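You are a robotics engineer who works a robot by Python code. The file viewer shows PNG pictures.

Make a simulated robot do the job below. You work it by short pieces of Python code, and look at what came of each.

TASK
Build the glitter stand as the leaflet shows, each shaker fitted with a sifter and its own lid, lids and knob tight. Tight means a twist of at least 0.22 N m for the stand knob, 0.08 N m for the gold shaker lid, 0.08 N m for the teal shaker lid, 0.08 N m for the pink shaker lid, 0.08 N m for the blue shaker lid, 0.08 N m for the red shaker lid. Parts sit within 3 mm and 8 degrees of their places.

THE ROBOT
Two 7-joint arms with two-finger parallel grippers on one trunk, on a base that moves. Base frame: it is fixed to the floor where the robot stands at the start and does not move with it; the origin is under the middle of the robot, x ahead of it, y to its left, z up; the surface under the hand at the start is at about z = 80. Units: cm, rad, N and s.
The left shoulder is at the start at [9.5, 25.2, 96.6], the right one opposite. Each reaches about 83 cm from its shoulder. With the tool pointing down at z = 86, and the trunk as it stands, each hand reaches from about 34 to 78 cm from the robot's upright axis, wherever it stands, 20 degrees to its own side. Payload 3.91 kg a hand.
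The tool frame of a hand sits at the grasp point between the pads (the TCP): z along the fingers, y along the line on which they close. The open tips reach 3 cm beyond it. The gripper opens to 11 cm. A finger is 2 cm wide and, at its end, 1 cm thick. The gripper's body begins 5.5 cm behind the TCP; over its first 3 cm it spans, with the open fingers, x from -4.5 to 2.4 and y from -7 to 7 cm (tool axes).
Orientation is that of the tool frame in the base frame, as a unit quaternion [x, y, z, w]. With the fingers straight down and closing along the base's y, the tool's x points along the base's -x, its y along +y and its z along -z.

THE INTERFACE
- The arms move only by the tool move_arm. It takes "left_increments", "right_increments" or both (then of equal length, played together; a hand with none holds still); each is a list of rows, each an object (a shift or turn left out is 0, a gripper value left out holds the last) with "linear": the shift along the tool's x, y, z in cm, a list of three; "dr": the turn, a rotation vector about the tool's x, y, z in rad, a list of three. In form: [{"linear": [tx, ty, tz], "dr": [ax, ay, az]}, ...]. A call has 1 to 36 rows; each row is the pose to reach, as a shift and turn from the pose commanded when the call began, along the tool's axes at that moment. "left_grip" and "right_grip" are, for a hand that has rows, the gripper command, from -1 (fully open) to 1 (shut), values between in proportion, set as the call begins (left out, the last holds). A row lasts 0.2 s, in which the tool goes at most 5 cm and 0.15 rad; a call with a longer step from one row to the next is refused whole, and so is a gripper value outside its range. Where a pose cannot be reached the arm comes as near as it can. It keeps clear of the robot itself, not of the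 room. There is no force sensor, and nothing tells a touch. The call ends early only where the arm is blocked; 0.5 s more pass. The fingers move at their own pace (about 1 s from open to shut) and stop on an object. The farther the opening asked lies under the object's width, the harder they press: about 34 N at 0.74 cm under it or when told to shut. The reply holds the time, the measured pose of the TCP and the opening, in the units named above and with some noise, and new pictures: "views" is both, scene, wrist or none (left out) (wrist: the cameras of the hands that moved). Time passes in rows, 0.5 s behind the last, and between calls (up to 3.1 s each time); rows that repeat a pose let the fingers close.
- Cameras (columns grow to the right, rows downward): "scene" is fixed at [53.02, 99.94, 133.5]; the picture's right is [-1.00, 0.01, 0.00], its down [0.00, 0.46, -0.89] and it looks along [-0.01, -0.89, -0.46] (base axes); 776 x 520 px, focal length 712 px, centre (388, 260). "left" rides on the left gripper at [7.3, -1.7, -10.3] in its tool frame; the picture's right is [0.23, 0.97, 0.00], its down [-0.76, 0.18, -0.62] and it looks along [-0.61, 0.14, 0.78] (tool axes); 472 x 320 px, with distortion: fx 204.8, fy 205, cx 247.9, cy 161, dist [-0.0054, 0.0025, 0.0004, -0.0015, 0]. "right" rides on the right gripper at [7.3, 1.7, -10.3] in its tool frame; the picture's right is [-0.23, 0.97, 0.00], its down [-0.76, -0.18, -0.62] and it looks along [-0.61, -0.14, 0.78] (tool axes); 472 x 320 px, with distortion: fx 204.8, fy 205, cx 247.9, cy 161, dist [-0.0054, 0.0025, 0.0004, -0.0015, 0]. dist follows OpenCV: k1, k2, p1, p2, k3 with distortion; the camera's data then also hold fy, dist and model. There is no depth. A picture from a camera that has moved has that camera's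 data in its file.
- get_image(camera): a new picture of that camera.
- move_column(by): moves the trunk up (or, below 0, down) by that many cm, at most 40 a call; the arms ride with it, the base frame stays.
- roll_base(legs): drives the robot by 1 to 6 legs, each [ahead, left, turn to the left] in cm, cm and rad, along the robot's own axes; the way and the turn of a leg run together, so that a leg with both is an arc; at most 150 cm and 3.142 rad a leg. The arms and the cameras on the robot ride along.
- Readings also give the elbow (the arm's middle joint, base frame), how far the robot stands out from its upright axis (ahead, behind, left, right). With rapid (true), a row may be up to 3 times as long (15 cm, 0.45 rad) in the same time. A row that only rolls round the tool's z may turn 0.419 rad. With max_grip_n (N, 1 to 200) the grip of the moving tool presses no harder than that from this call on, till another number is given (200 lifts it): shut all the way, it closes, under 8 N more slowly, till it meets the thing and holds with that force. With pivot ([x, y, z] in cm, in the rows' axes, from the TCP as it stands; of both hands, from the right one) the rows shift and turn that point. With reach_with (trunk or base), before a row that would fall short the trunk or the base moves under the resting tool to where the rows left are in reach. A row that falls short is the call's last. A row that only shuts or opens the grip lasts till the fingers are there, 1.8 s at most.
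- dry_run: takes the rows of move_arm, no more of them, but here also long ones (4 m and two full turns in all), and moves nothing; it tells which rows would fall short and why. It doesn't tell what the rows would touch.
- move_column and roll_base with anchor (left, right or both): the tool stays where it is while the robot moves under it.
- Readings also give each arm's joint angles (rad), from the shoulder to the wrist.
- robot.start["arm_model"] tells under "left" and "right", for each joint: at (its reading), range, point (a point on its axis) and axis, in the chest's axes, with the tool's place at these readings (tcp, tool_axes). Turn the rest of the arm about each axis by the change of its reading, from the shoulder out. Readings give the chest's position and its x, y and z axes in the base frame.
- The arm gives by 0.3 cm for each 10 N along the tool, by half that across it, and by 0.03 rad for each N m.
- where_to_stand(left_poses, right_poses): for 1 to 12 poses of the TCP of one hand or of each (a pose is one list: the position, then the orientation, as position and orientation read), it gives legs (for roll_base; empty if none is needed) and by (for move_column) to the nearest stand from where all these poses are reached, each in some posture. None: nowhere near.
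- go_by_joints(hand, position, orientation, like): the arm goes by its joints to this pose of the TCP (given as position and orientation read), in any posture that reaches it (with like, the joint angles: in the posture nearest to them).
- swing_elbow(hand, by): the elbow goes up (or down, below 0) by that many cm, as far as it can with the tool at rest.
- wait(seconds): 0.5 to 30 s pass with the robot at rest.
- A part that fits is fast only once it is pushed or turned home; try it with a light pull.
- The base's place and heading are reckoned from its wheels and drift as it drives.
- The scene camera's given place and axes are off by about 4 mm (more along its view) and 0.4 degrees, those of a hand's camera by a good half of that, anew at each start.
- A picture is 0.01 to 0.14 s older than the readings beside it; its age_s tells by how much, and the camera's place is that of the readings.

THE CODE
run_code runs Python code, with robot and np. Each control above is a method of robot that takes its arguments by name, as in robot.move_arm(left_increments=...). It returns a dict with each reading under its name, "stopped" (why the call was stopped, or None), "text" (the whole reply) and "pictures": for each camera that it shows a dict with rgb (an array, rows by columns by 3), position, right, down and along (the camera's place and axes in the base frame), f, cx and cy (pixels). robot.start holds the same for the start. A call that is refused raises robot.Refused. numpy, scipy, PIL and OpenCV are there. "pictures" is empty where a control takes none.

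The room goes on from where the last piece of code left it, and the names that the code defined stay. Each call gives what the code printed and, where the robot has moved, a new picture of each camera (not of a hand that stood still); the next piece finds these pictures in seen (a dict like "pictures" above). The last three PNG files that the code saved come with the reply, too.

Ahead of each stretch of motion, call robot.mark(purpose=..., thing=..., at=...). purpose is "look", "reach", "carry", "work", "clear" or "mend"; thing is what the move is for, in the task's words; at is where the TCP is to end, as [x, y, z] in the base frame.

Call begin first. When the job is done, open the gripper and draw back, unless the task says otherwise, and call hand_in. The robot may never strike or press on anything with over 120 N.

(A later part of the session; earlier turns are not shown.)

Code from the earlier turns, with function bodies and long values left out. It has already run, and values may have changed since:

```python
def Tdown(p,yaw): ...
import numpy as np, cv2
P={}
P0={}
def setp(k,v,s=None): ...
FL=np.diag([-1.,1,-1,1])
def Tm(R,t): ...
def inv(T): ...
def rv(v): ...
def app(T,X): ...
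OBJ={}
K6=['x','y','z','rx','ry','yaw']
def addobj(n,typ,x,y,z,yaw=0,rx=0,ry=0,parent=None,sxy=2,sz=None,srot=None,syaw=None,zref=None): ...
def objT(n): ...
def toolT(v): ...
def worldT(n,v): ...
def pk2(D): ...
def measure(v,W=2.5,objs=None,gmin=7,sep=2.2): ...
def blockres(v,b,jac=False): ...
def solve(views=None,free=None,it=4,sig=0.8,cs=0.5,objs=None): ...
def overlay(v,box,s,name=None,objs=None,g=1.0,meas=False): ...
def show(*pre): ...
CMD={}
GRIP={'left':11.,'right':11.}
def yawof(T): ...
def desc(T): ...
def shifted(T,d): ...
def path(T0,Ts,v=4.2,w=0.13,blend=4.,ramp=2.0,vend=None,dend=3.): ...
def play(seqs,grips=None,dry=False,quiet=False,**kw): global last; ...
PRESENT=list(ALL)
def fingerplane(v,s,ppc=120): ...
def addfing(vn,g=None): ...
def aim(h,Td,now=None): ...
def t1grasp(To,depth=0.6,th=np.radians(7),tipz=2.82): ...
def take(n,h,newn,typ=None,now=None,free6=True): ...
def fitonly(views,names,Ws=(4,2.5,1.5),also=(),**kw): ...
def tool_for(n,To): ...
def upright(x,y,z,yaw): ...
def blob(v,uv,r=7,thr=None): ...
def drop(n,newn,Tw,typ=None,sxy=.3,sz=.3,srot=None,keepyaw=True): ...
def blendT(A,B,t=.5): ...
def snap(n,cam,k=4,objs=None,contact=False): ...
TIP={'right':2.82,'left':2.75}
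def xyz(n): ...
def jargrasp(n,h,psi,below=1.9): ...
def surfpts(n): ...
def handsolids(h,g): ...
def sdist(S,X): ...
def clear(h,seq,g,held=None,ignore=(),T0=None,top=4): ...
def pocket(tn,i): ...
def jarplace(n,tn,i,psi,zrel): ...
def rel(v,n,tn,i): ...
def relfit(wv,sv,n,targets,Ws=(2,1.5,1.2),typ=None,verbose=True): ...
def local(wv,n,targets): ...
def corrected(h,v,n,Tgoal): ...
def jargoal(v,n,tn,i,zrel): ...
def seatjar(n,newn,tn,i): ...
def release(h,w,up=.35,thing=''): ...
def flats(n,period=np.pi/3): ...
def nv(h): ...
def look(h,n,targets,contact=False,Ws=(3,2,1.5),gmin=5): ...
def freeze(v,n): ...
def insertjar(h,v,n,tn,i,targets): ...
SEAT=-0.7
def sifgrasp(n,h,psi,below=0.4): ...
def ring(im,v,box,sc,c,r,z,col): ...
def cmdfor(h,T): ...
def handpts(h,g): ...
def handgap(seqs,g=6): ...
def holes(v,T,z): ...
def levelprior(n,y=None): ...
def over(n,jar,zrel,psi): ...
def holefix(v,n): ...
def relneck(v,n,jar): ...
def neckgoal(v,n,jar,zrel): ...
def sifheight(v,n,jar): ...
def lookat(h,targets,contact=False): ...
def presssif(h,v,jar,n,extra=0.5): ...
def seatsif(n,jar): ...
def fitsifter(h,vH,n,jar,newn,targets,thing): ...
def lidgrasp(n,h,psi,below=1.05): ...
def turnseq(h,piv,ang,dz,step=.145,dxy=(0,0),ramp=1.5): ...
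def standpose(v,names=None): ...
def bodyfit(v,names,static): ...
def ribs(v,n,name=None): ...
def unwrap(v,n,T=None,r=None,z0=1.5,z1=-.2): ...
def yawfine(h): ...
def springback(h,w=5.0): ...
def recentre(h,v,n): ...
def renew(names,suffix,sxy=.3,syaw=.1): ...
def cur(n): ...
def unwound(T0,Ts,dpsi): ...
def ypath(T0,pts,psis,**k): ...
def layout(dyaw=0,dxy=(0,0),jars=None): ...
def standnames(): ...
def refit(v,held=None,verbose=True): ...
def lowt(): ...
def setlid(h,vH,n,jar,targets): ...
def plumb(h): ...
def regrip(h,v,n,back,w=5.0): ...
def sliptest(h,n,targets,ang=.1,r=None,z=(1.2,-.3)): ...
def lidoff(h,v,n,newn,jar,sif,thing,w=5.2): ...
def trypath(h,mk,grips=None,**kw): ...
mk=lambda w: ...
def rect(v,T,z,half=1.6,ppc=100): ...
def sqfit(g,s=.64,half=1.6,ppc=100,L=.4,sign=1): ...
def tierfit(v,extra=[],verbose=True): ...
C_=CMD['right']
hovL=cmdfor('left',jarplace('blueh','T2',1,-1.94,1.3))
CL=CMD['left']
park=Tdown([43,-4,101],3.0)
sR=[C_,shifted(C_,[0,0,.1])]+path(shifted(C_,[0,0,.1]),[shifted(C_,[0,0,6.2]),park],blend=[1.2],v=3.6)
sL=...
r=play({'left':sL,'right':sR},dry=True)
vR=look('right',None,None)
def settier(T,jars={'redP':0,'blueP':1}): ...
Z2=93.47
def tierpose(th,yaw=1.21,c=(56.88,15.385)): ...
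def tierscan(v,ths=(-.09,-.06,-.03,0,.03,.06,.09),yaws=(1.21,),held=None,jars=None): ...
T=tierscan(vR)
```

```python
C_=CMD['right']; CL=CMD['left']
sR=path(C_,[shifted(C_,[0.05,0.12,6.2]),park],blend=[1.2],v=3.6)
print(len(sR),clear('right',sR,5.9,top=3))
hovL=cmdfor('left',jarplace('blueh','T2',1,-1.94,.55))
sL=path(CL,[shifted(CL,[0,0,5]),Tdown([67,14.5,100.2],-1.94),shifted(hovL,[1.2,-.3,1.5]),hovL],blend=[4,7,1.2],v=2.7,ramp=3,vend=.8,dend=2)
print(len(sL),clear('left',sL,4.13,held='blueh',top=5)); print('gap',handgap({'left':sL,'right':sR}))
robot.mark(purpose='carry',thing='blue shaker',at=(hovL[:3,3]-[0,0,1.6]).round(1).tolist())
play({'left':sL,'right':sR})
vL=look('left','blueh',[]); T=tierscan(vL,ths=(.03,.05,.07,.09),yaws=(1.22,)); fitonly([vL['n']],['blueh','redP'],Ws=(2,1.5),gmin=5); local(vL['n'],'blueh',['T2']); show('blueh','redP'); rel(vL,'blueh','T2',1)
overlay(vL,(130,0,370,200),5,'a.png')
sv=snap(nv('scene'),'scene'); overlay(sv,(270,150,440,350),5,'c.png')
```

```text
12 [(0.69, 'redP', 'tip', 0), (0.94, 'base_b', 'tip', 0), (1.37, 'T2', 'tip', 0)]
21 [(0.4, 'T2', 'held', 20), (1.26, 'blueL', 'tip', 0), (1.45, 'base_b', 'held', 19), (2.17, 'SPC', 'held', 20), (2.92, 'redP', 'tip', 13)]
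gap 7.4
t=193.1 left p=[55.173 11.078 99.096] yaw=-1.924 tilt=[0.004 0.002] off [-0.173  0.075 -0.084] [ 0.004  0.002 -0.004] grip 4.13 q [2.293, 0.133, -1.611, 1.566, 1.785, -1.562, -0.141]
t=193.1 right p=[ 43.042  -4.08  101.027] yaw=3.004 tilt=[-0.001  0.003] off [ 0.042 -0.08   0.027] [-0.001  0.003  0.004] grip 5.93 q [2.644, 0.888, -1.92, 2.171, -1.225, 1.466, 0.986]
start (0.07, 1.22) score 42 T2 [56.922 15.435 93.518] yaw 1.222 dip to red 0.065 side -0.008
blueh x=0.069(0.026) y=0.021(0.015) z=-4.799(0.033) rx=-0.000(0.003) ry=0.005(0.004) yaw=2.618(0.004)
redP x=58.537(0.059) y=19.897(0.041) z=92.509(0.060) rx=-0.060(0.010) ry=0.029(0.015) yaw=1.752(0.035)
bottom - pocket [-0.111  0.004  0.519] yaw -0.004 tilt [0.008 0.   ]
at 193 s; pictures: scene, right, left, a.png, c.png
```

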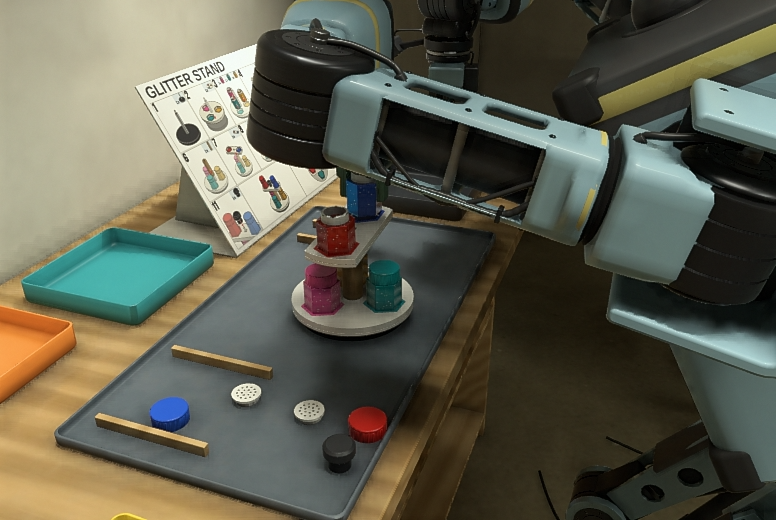

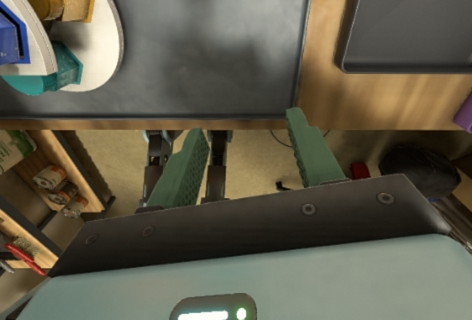

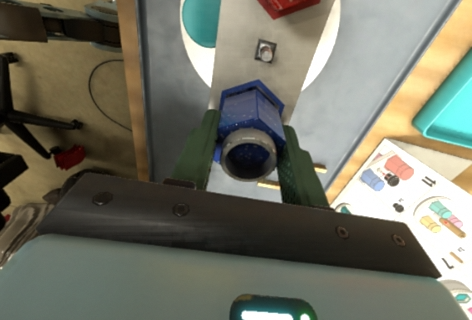

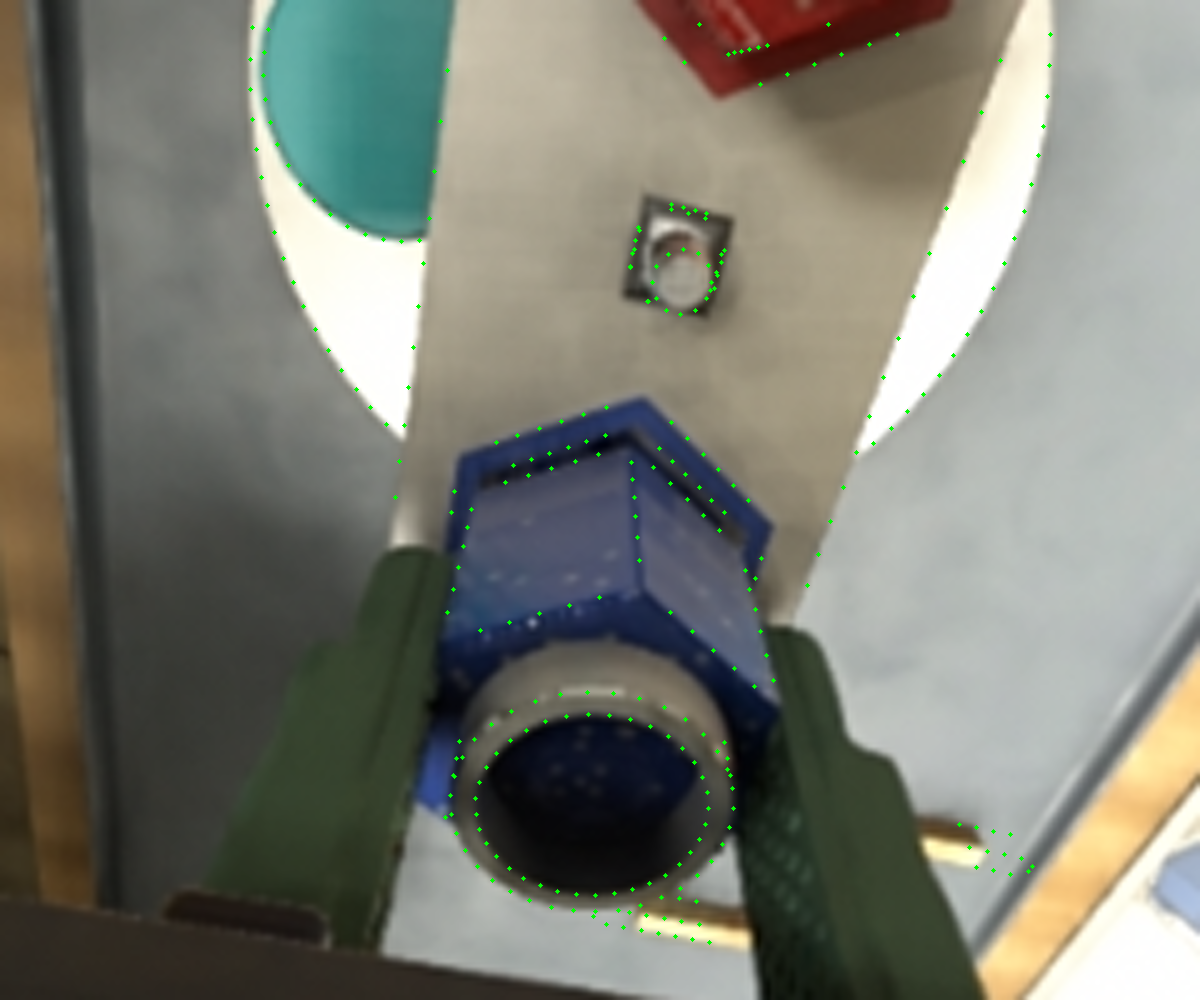

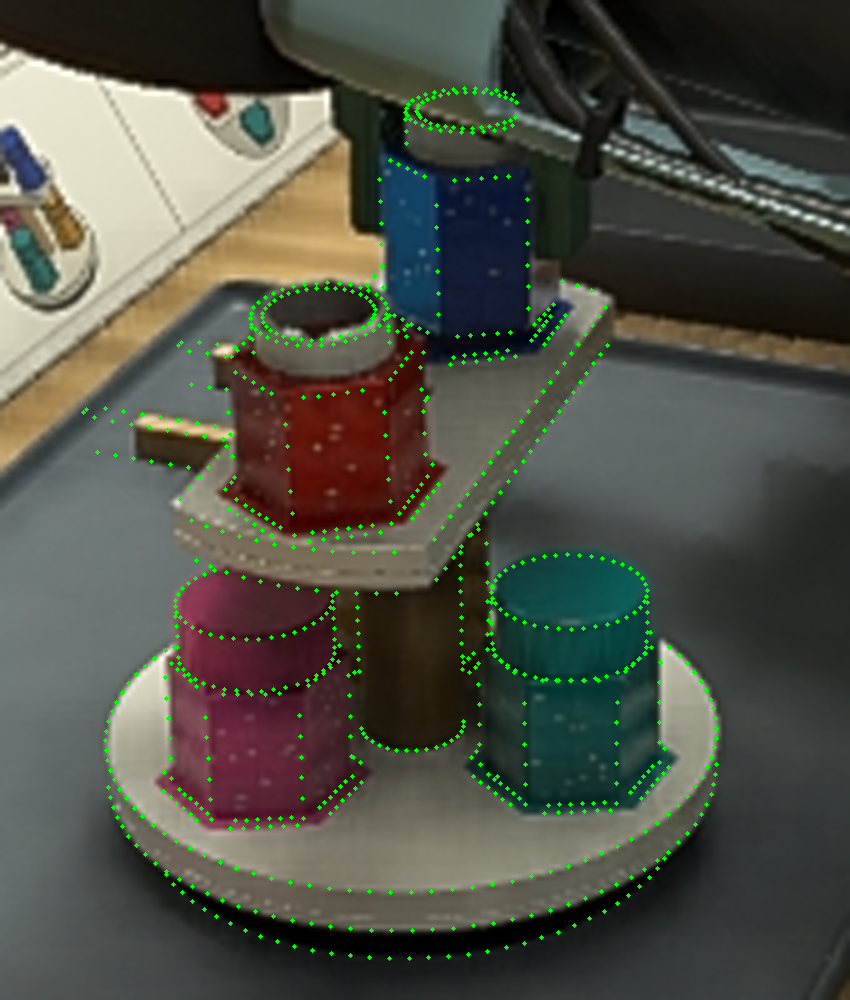

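```python
def joint(v,sv,names,Ws=(2,1.5,1.2),skip=()):
    low=[m for m in standnames() if m!='SPC']; held=[m for m in PRESENT if OBJ[m]['parent']==v['cam']]
    for a in(v,sv): a['blocks']=[]
    for W in Ws:
        measure(v,W,objs=names+low+held,gmin=5); measure(sv,W,objs=[m for m in names if m not in skip],gmin=5)
        res=solve([v['n'],sv['n']],free=lambda q:q.split('.')[0] in names+held+['v'+v['n']] and q.split('.')[1] in K6+['t0','t1','t2','r0','r1','r2'],cs=W/3)
    return res
print(joint(vL,sv,['T2','redP'])); show('T2','redP','blueh'); local(vL['n'],'blueh',['T2']); rel(vL,'blueh','T2',1)
overlay(sv,(295,160,405,280),8,'c.png')
A=corrected('left',vL,'blueh',jargoal(vL,'blueh','T2',1,-0.35)); print(desc(A),desc(CMD['left']))
```

```text
{'L168': (248, 0.19), 'S169': (173, 0.24)}
T2 x=56.918(0.014) y=15.431(0.021) z=93.542(0.027) rx=-0.039(0.005) ry=0.023(0.007) yaw=1.227(0.003)
redP x=58.502(0.035) y=19.895(0.039) z=92.581(0.036) rx=-0.052(0.010) ry=0.016(0.009) yaw=1.730(0.020)
blueh x=0.070(0.026) y=0.022(0.015) z=-4.797(0.035) rx=-0.000(0.003) ry=0.004(0.004) yaw=2.618(0.004)
bottom - pocket [-0.123  0.021  0.601] yaw -0.009 tilt [0.008 0.   ]
p=[55.466 11.021 98.228] yaw=-1.910 tilt=[-0.008 -0.   ] p=[55.346 11.003 99.18 ] yaw=-1.919 tilt=[-0.  0.]
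at 193 s; pictures: c.png
```

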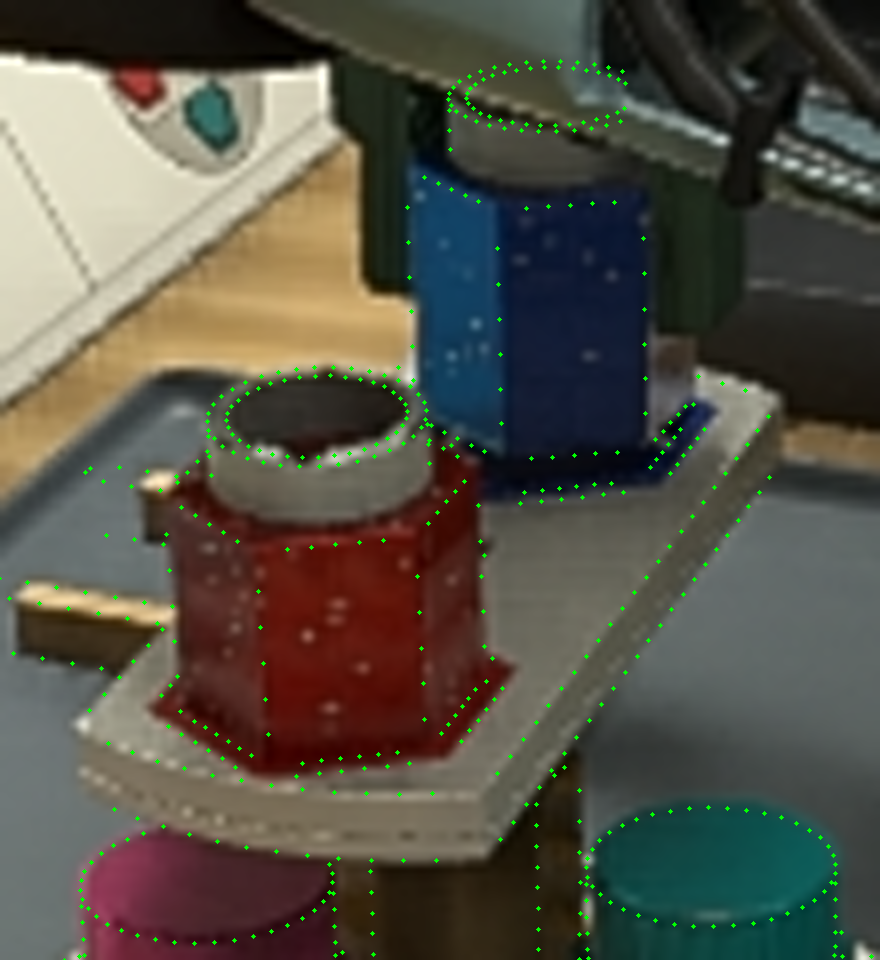

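```python
play({'left':[shifted(A,[0,0,z]) for z in(.75,.5,.22,-.05)]})
vL=look('left','blueh',[],True); T=tierscan(vL,ths=(0,.025,.05),yaws=(1.22,)); local(vL['n'],'blueh',['T2']); show('blueh'); d,da=rel(vL,'blueh','T2',1); print(desc(worldT('blueh',vL)))
overlay(vL,(170,20,340,190),6,'a.png')
sv=snap(nv('scene'),'scene'); overlay(sv,(295,160,405,280),8,'c.png')
```

```text
t=194.3 left p=[55.427 10.916 98.188] yaw=-1.914 tilt=[-0.008  0.002] off [-0.039 -0.106  0.01 ] [ 0.     0.002 -0.004] grip 4.13 q [2.278, 0.138, -1.618, 1.574, 1.766, -1.545, -0.131]
start (0.05, 1.22) score 38 T2 [56.921 15.402 93.493] yaw 1.224 dip to red 0.054 side -0.007
blueh x=0.051(0.047) y=0.023(0.017) z=-4.797(0.036) rx=0.000(0.003) ry=0.008(0.007) yaw=2.617(0.004)
bottom - pocket [ 0.051  0.002 -0.349] yaw 0.004 tilt [-0.001 -0.001]
p=[55.339 10.887 93.404] yaw=-2.438 tilt=[0.001 0.001]
at 194 s; pictures: scene, left, a.png, c.png
```

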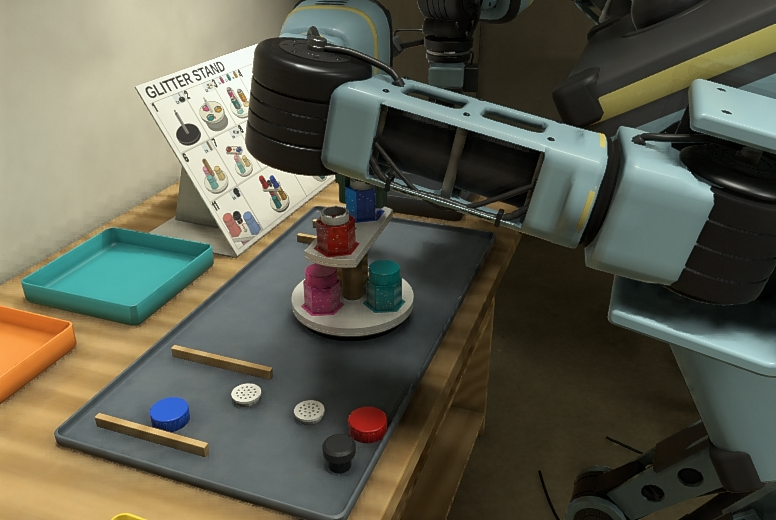

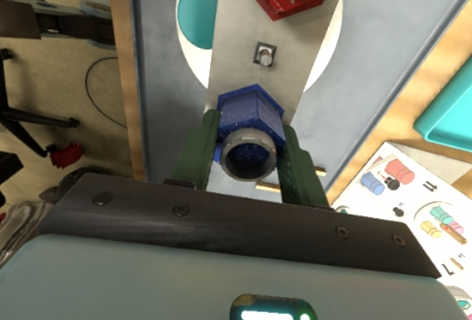

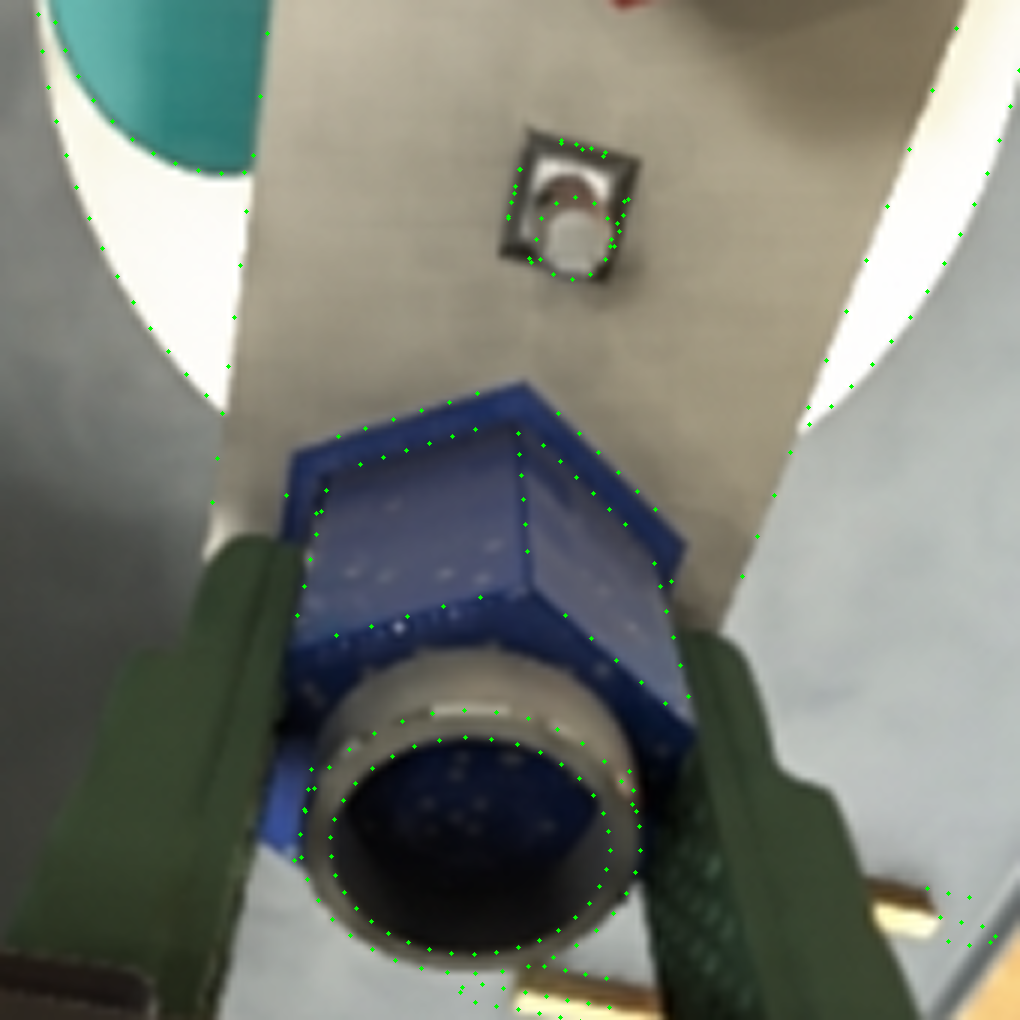

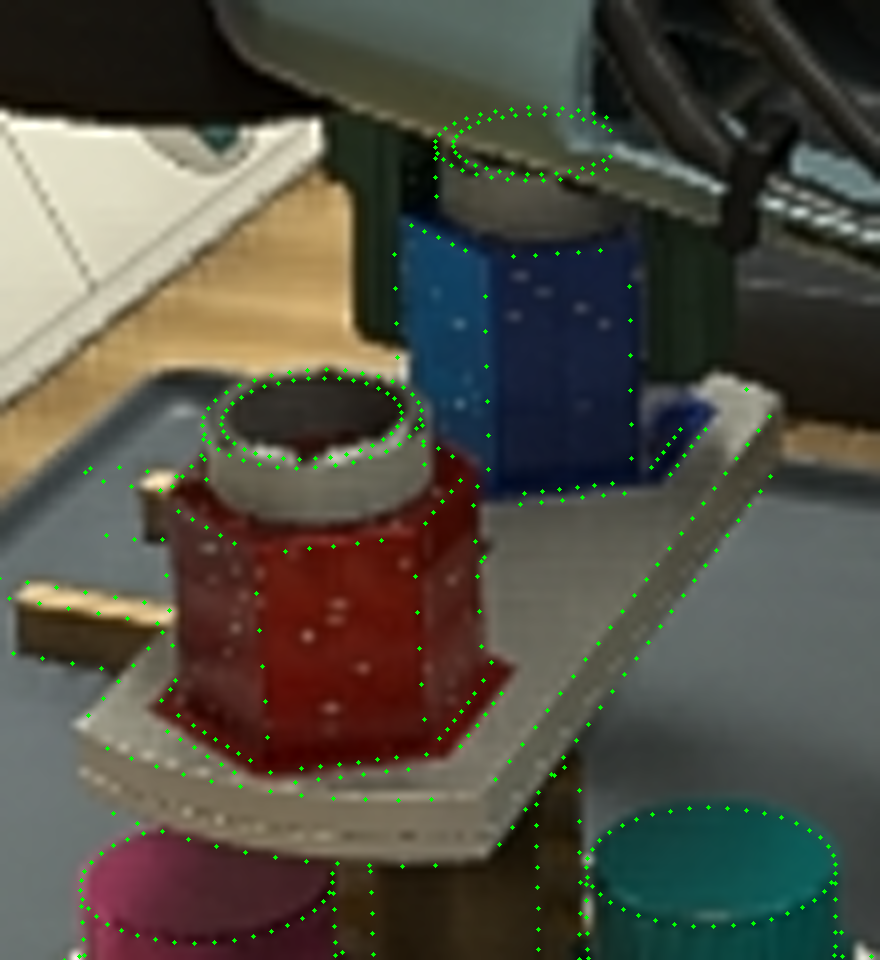

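```python
C_=CMD['left']; play({'left':[shifted(C_,[-.07*z/.68,-.02*z/.68,-z]) for z in(.3,.53,.68)]})
vL=look('left','blueh',[],True); T=tierscan(vL,ths=(-.025,0,.025,.05),yaws=(1.22,))
sv=snap(nv('scene'),'scene'); print(joint(vL,sv,['T2','redP'])); show('T2','redP','blueh'); local(vL['n'],'blueh',['T2']); d,da=rel(vL,'blueh','T2',1); print(desc(worldT('blueh',vL)))
overlay(vL,(170,20,340,190),6,'a.png'); overlay(sv,(295,160,405,280),8,'c.png')
```

```text
t=195.0 left p=[55.341 10.973 97.614] yaw=-1.914 tilt=[-0.007  0.002] off [-0.056 -0.029  0.115] [ 0.001  0.002 -0.004] grip 4.13 q [2.267, 0.14, -1.623, 1.58, 1.758, -1.536, -0.127]
start (0.025, 1.22) score 40 T2 [56.9   15.365 93.453] yaw 1.219 dip to red 0.020 side -0.008
{'L172': (242, 0.23), 'S173': (153, 0.24)}
T2 x=56.903(0.014) y=15.354(0.020) z=93.463(0.027) rx=-0.008(0.005) ry=0.008(0.007) yaw=1.222(0.003)
redP x=58.518(0.032) y=19.853(0.037) z=92.725(0.033) rx=-0.002(0.009) ry=-0.002(0.008) yaw=1.726(0.014)
blueh x=0.058(0.048) y=0.022(0.017) z=-4.796(0.037) rx=-0.000(0.003) ry=0.006(0.007) yaw=2.618(0.004)
bottom - pocket [ 0.014  0.063 -0.674] yaw 0.005 tilt [-0. -0.]
p=[55.272 10.896 92.838] yaw=-2.438 tilt=[0. 0.]
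at 195 s; pictures: scene, left, a.png, c.png
```

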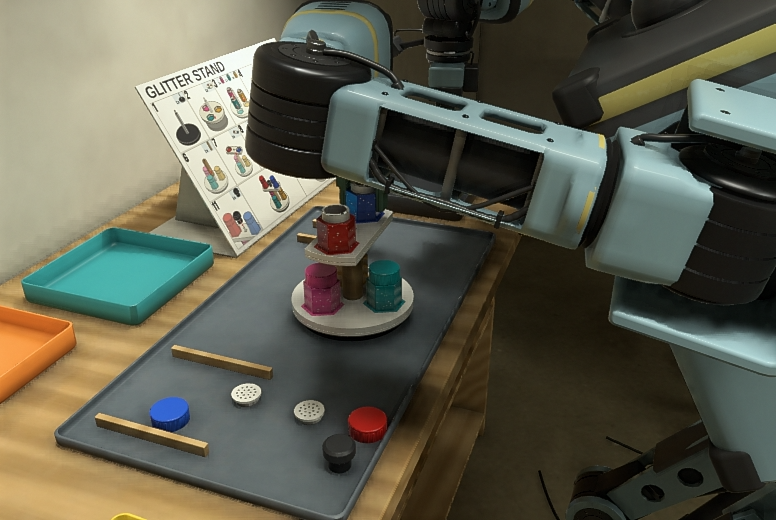

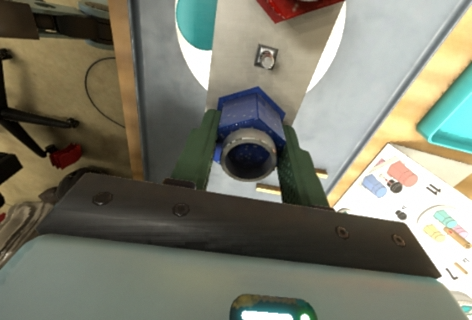

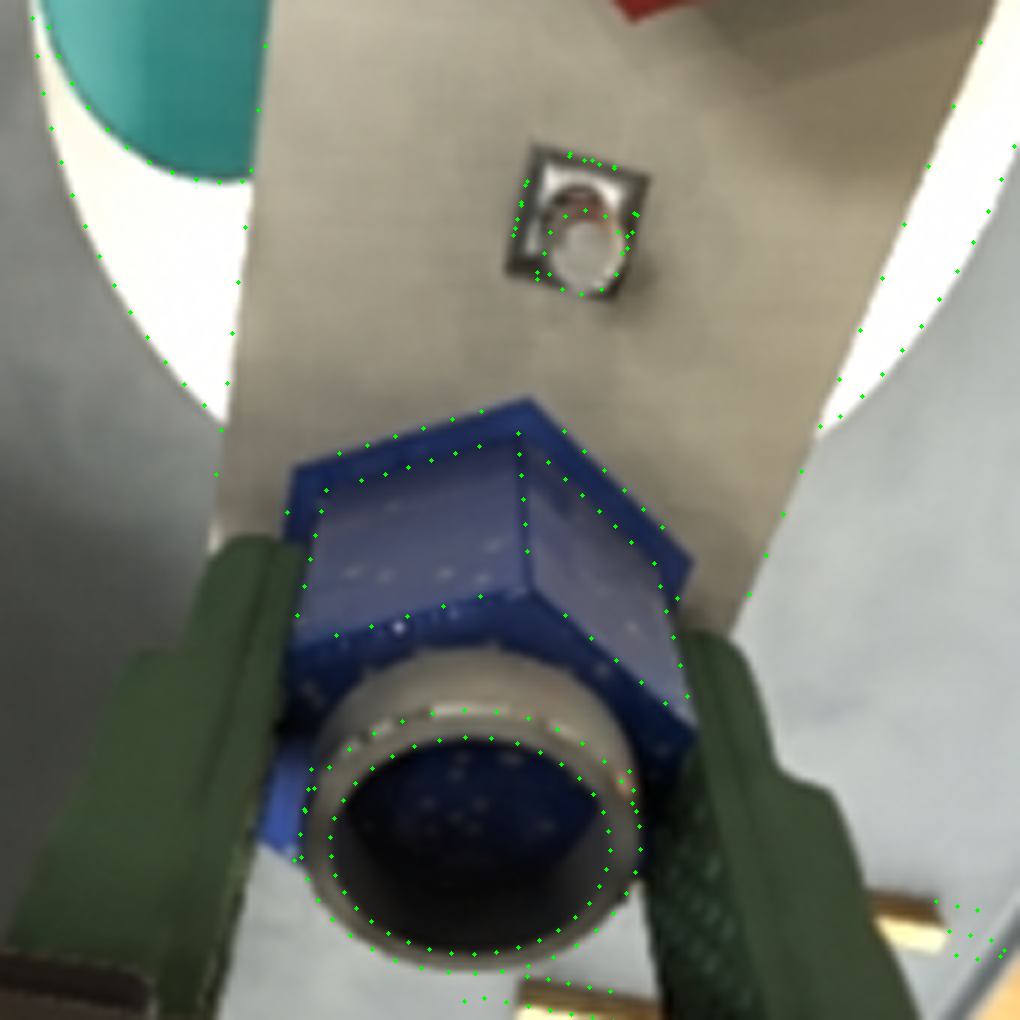

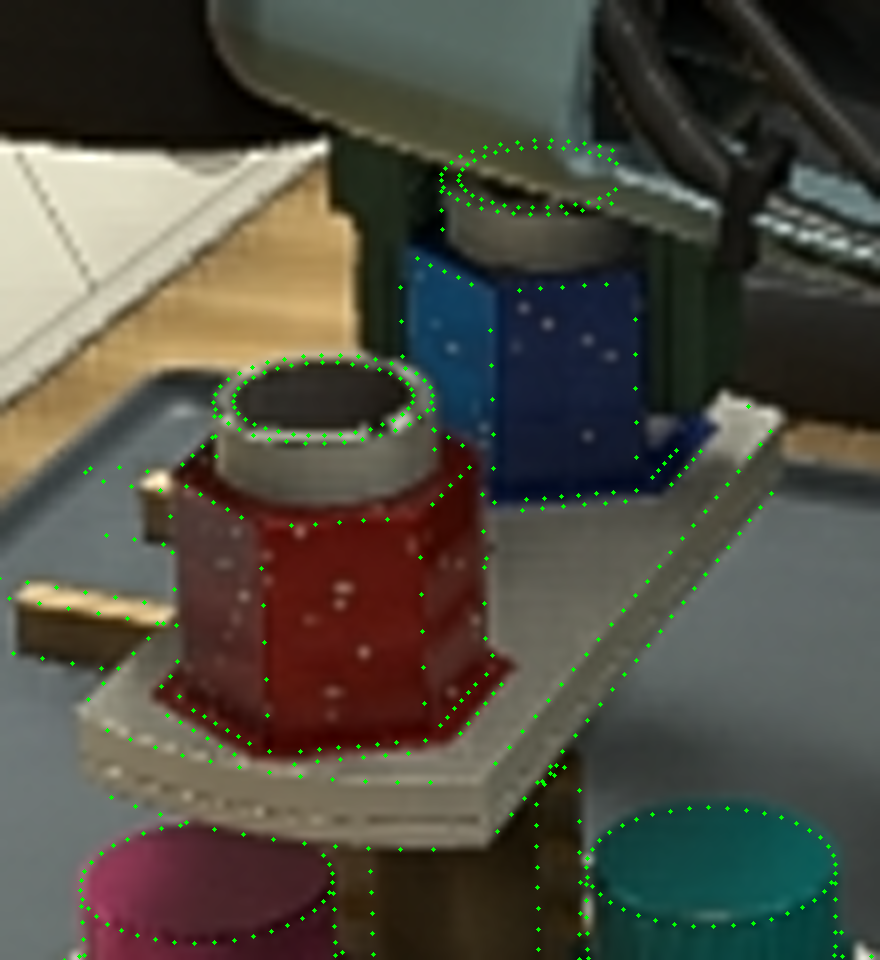

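```python
Tb=worldT('blueh',vL); PRESENT.remove('blueh'); addobj('blueP','jar',*Tb[:3,3],1.74,sxy=.06,sz=.06,srot=.015,syaw=.04); PRESENT.append('blueP')
settier(upright(56.9,15.37,93.47,1.22)); 
psi=-1.92; gS=cmdfor('left',sifgrasp('sif4','left',psi,0.38)); C_=CMD['left']
sL=[C_,shifted(C_,[0,0,.1])]+path(shifted(C_,[0,0,.1]),[shifted(C_,[0,0,5.8]),Tdown([62.5,21,102],psi),shifted(gS,[0,0,4.5]),gS],blend=[1.2,4,2.5],v=3.8,vend=1.0,dend=2.5)
print(len(sL),clear('left',sL[1:],5.6,top=5))
for a in sL: print(a[:3,3].round(1),end=' ')
robot.mark(purpose='clear',thing='blue shaker',at=(C_[:3,3]+[0,0,5.5]).round(1).tolist())
```

```text
18 [(0.14, 'redP', 'tip', 6), (0.59, 'blueP', 'tip', 2), (1.01, 'sif4', 'tip', 15), (1.2, 'T2', 'tip', 0), (2.79, 'sif5', 'tip', 15)]
[55.4 11.  97.5] [55.4 11.  97.6] [55.4 11.  98.5] [ 55.4  11.  101.2] [ 56.6  12.7 103.1] [ 58.7  15.6 102.7] [ 60.7  18.5 102.3] [ 62.6  21.4 101.1] [63.9 24.  99. ] [65.  26.5 96.6] [66.1 29.  94.2] [67.3 31.4 91.8] [68.3 33.7 89.4] [68.7 34.5 87.3] [68.7 34.5 86.2] [68.7 34.5 85.2] [68.7 34.5 84.5] [68.7 34.5 84.3]
at 195 s; pictures: none, as the robot has not moved
```

```python
sL=[C_,shifted(C_,[0,0,.1])]+path(shifted(C_,[0,0,.1]),[shifted(C_,[0,0,6]),Tdown([63.5,23.5,103],psi),shifted(gS,[0,0,4.5]),gS],blend=[1.2,4,2.5],v=3.8,vend=1.0,dend=2.5)
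c=clear('left',sL[1:],5.6,top=4); print(len(sL),c)
assert c[0][0]>.5
robot.mark(purpose='reach',thing='sifter for the blue shaker',at=gS[:3,3].round(1).tolist())
play({'left':sL},{'left':5.6})
vL=look('left',None,None); fitonly([vL['n']],['sif4'],Ws=(2.5,1.5,1.2),gmin=5); show('sif4'); print(desc(inv(toolT(vL)@FL)@objT('sif4')),'tips below top %.3f'%(xyz('sif4')[2]+P['s.h']-toolT(vL)[2,3]+TIP['left']))
overlay(vL,(150,40,350,200),5,'a.png')
sv=snap(nv('scene'),'scene'); overlay(sv,(295,160,405,280),8,'c.png')
```

```text
18 [(0.59, 'blueP', 'tip', 2), (1.01, 'sif4', 'tip', 15), (1.2, 'T2', 'tip', 0), (1.68, 'redP', 'tip', 6)]
t=199.2 left p=[68.657 34.702 84.267] yaw=-1.923 tilt=[-0.002  0.003] off [-0.027  0.157 -0.005] [-0.002  0.003 -0.003] grip 5.64 q [2.056, 0.799, -1.765, 1.784, 1.51, -1.365, -0.576]
sif4 x=68.572(0.017) y=34.526(0.017)
p=[ 0.051  0.046 -3.443] yaw=-1.218 tilt=[-0.002 -0.003] tips below top 0.392
at 199 s; pictures: scene, left, a.png, c.png
```

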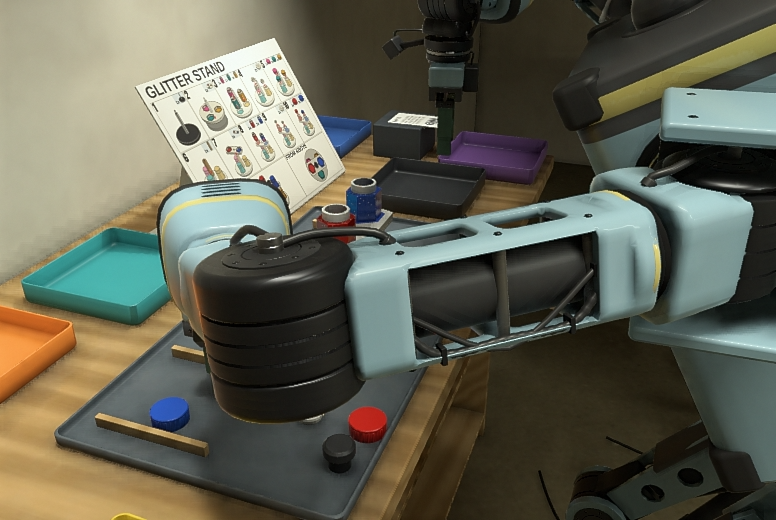

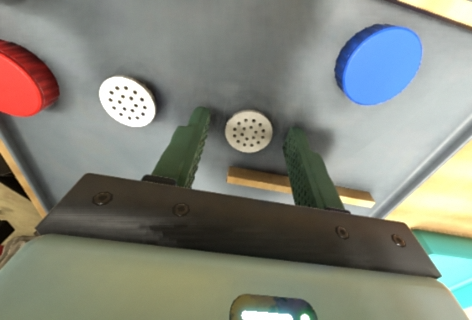

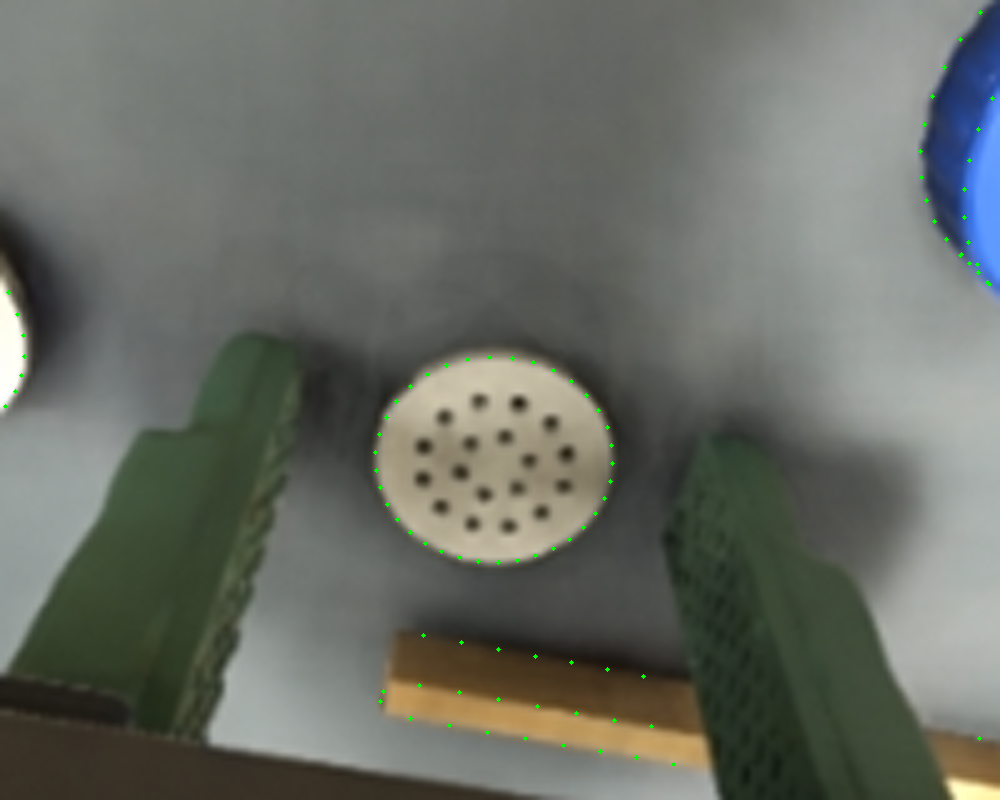

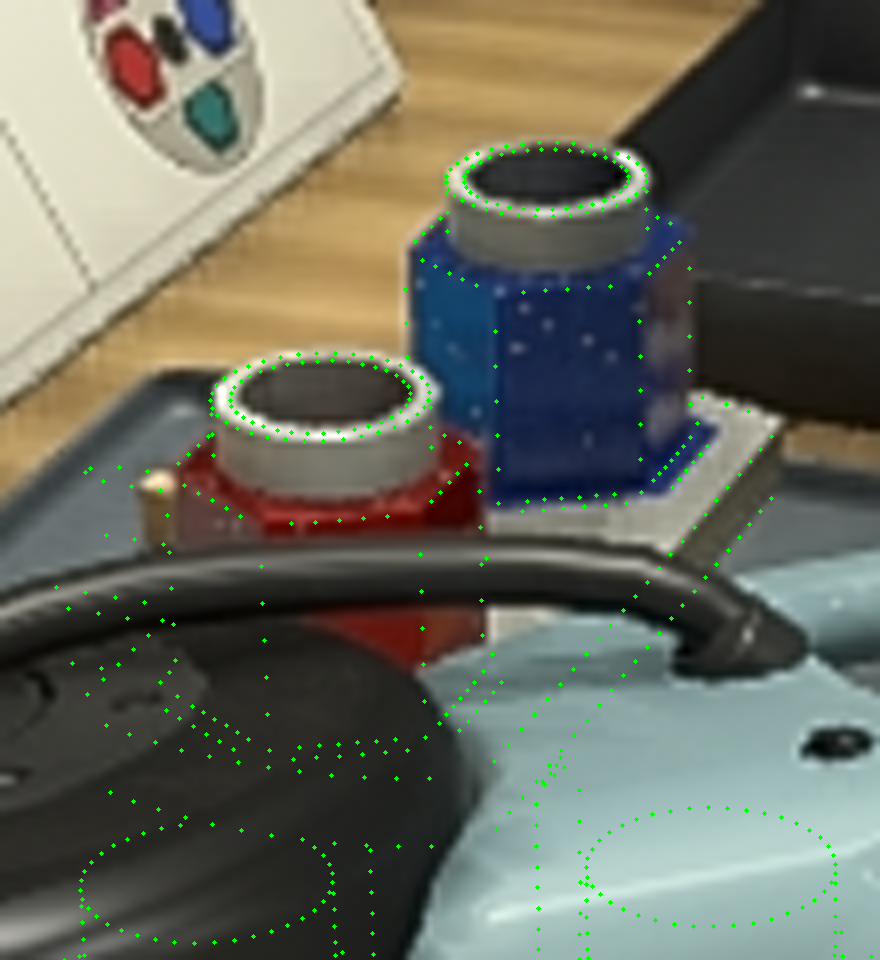

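```python
play({'left':[CMD['left']]},{'left':2.85})
take('sif4','left','sif4h',now=toolT(vL)); levelprior('sif4h',0.02)
v=look('left','sif4h',[],True); holefix(v,'sif4h'); show('sif4h'); overlay(v,(190,70,310,180),7,'b.png')
assert 3.1<GRIP['left']<3.5
C_=CMD['left']; hov=cmdfor('left',over('sif4h','blueP',0.45,psi))
sL=path(C_,[shifted(C_,[0,0,4]),Tdown([64.5,20,102.8],psi),shifted(hov,[1.3,.8,1.3]),hov],blend=[3,6,1.2],v=3.2,ramp=2.5,vend=.8,dend=1.5)
c=clear('left',sL[1:-2],3.3,held='sif4h',top=4); print(len(sL),c)
assert c[0][0]>.6
robot.mark(purpose='carry',thing='sifter for the blue shaker',at=(hov[:3,3]-[0,0,1.2]).round(1).tolist())
play({'left':sL})
vH=look('left','sif4h',['T2','blueP','redP']); fitonly([vH['n']],['sif4h','blueP'],Ws=(2,1.5,1.2),gmin=5); local(vH['n'],'sif4h',['blueP']); holefix(vH,'sif4h'); show('sif4h','blueP'); relneck(vH,'sif4h','blueP')
overlay(vH,(170,10,340,180),6,'a.png',meas=True)
sv=snap(nv('scene'),'scene'); overlay(sv,(295,150,405,280),8,'c.png')
```

```text
t=200.3 left p=[68.659 34.708 84.279] yaw=-1.923 tilt=[-0.002  0.003] off [-0.026  0.163  0.008] [-0.002  0.003 -0.003] grip 3.2 q [2.056, 0.799, -1.765, 1.784, 1.51, -1.365, -0.576]
sif4h x=0.062(0.029) y=0.019(0.028) z=-3.440(0.038) rx=-0.000(0.004) ry=-0.000(0.009)
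17 [(0.84, 'blueP', 'held', 13), (0.89, 'redP', 'tip', 8), (2.46, 'bat2', 'held', 1), (2.8, 'T2', 'held', 6)]
t=204.0 left p=[ 55.27   10.899 102.155] yaw=-1.922 tilt=[-0.002 -0.   ] off [-0.08  -0.018 -0.119] [-0.002  0.    -0.002] grip 3.2 q [2.313, 0.127, -1.559, 1.539, 1.805, -1.618, -0.148]
sif4h x=0.059(0.031) y=0.019(0.029) z=-3.430(0.038) rx=0.000(0.004) ry=-0.006(0.009)
blueP x=55.251(0.035) y=10.878(0.046) z=92.773(0.057) rx=-0.004(0.009) ry=-0.000(0.008) yaw=1.763(0.017)
sif4h - neck top [-0.051 -0.032  0.369] tilt [-0.007  0.002]
at 204 s; pictures: scene, left, b.png, a.png, c.png
```

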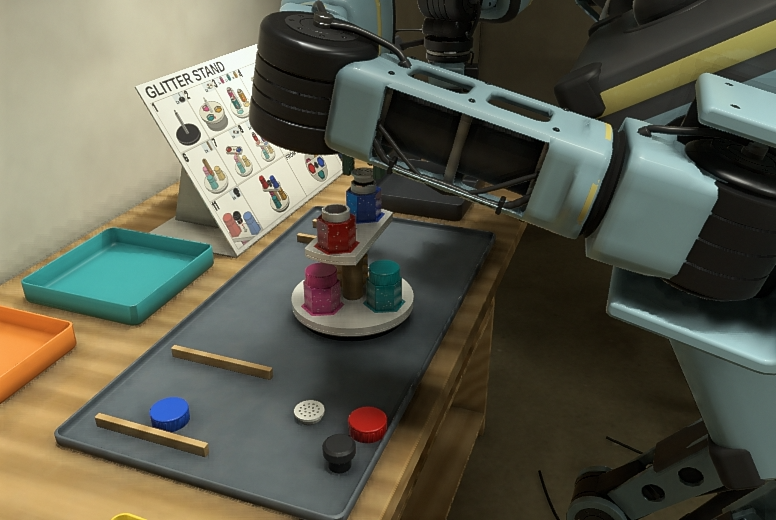

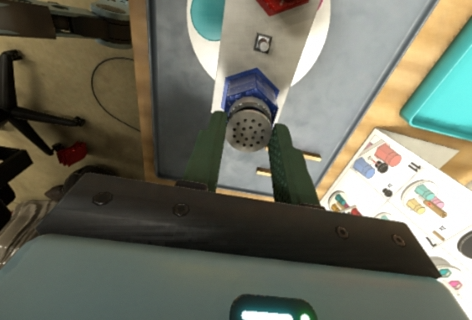

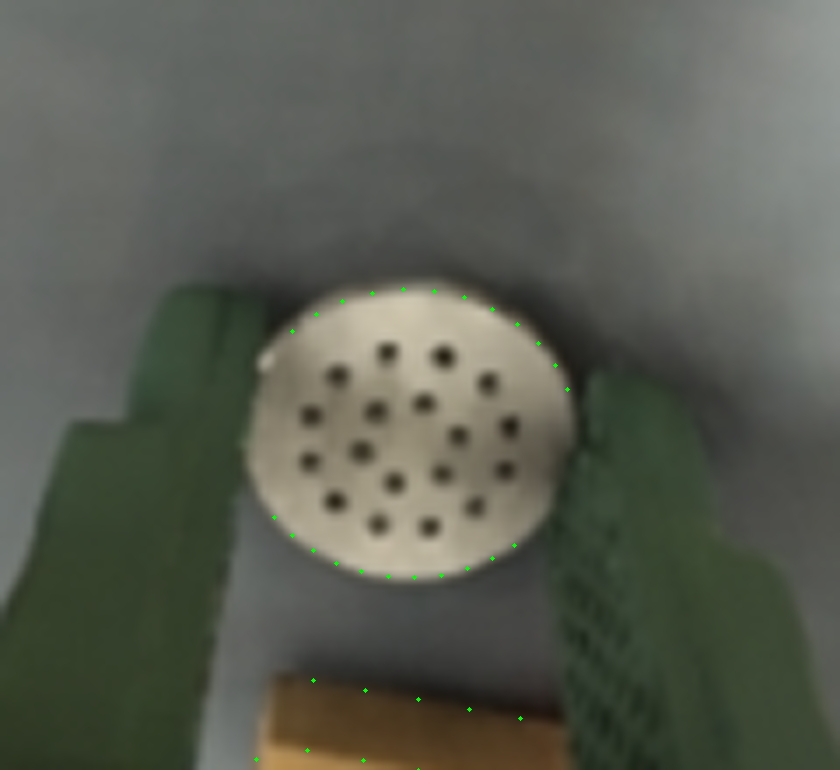

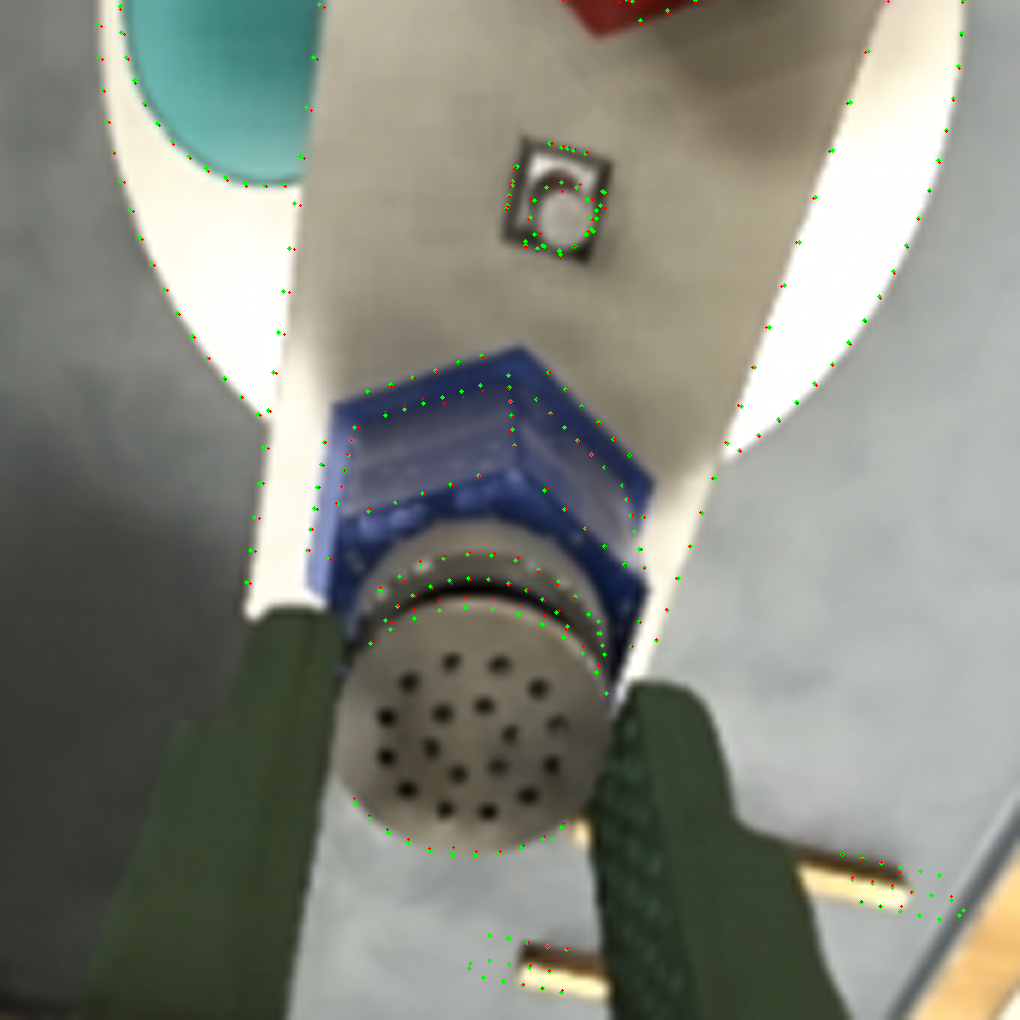

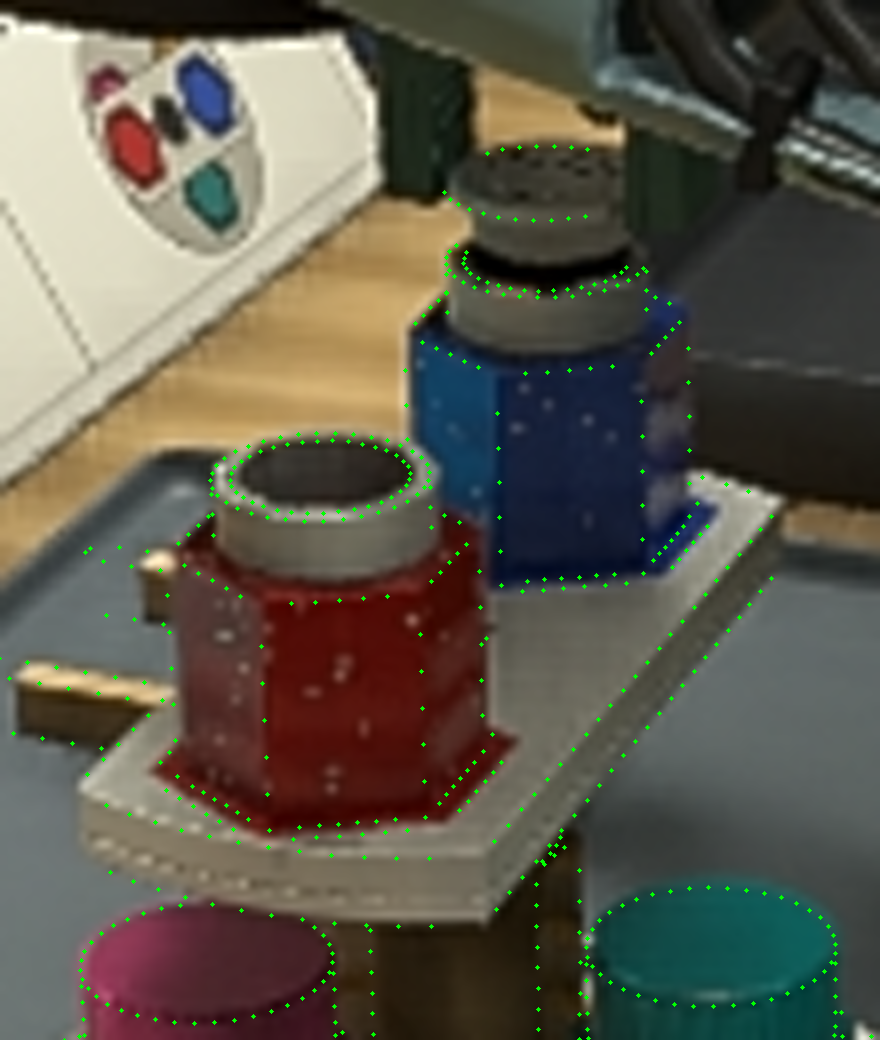

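```python
A=corrected('left',vH,'sif4h',neckgoal(vH,'sif4h','blueP',-0.75))
play({'left':[shifted(A,[0,0,z]) for z in(1.0,.8,.55,.3,.1,0)]})
v=look('left','sif4h',['T2','blueP'],True); holefix(v,'sif4h'); d=relneck(v,'sif4h','blueP'); show('sif4h')
overlay(v,(170,10,340,180),6,'a.png')
sv=snap(nv('scene'),'scene',k=8); overlay(sv,(295,150,405,280),8,'c.png')
```

```text
t=205.4 left p=[ 55.281  10.889 101.092] yaw=-1.921 tilt=[ 0.008 -0.001] off [-0.113 -0.034 -0.063] [ 0.     0.001 -0.001] grip 3.2 q [2.297, 0.124, -1.571, 1.539, 1.791, -1.613, -0.148]
sif4h - neck top [-0.002 -0.034 -0.601] tilt [0.003 0.001]
sif4h x=0.061(0.032) y=0.016(0.030) z=-3.430(0.038) rx=0.000(0.004) ry=-0.005(0.009)
at 205 s; pictures: scene, left, a.png, c.png
```

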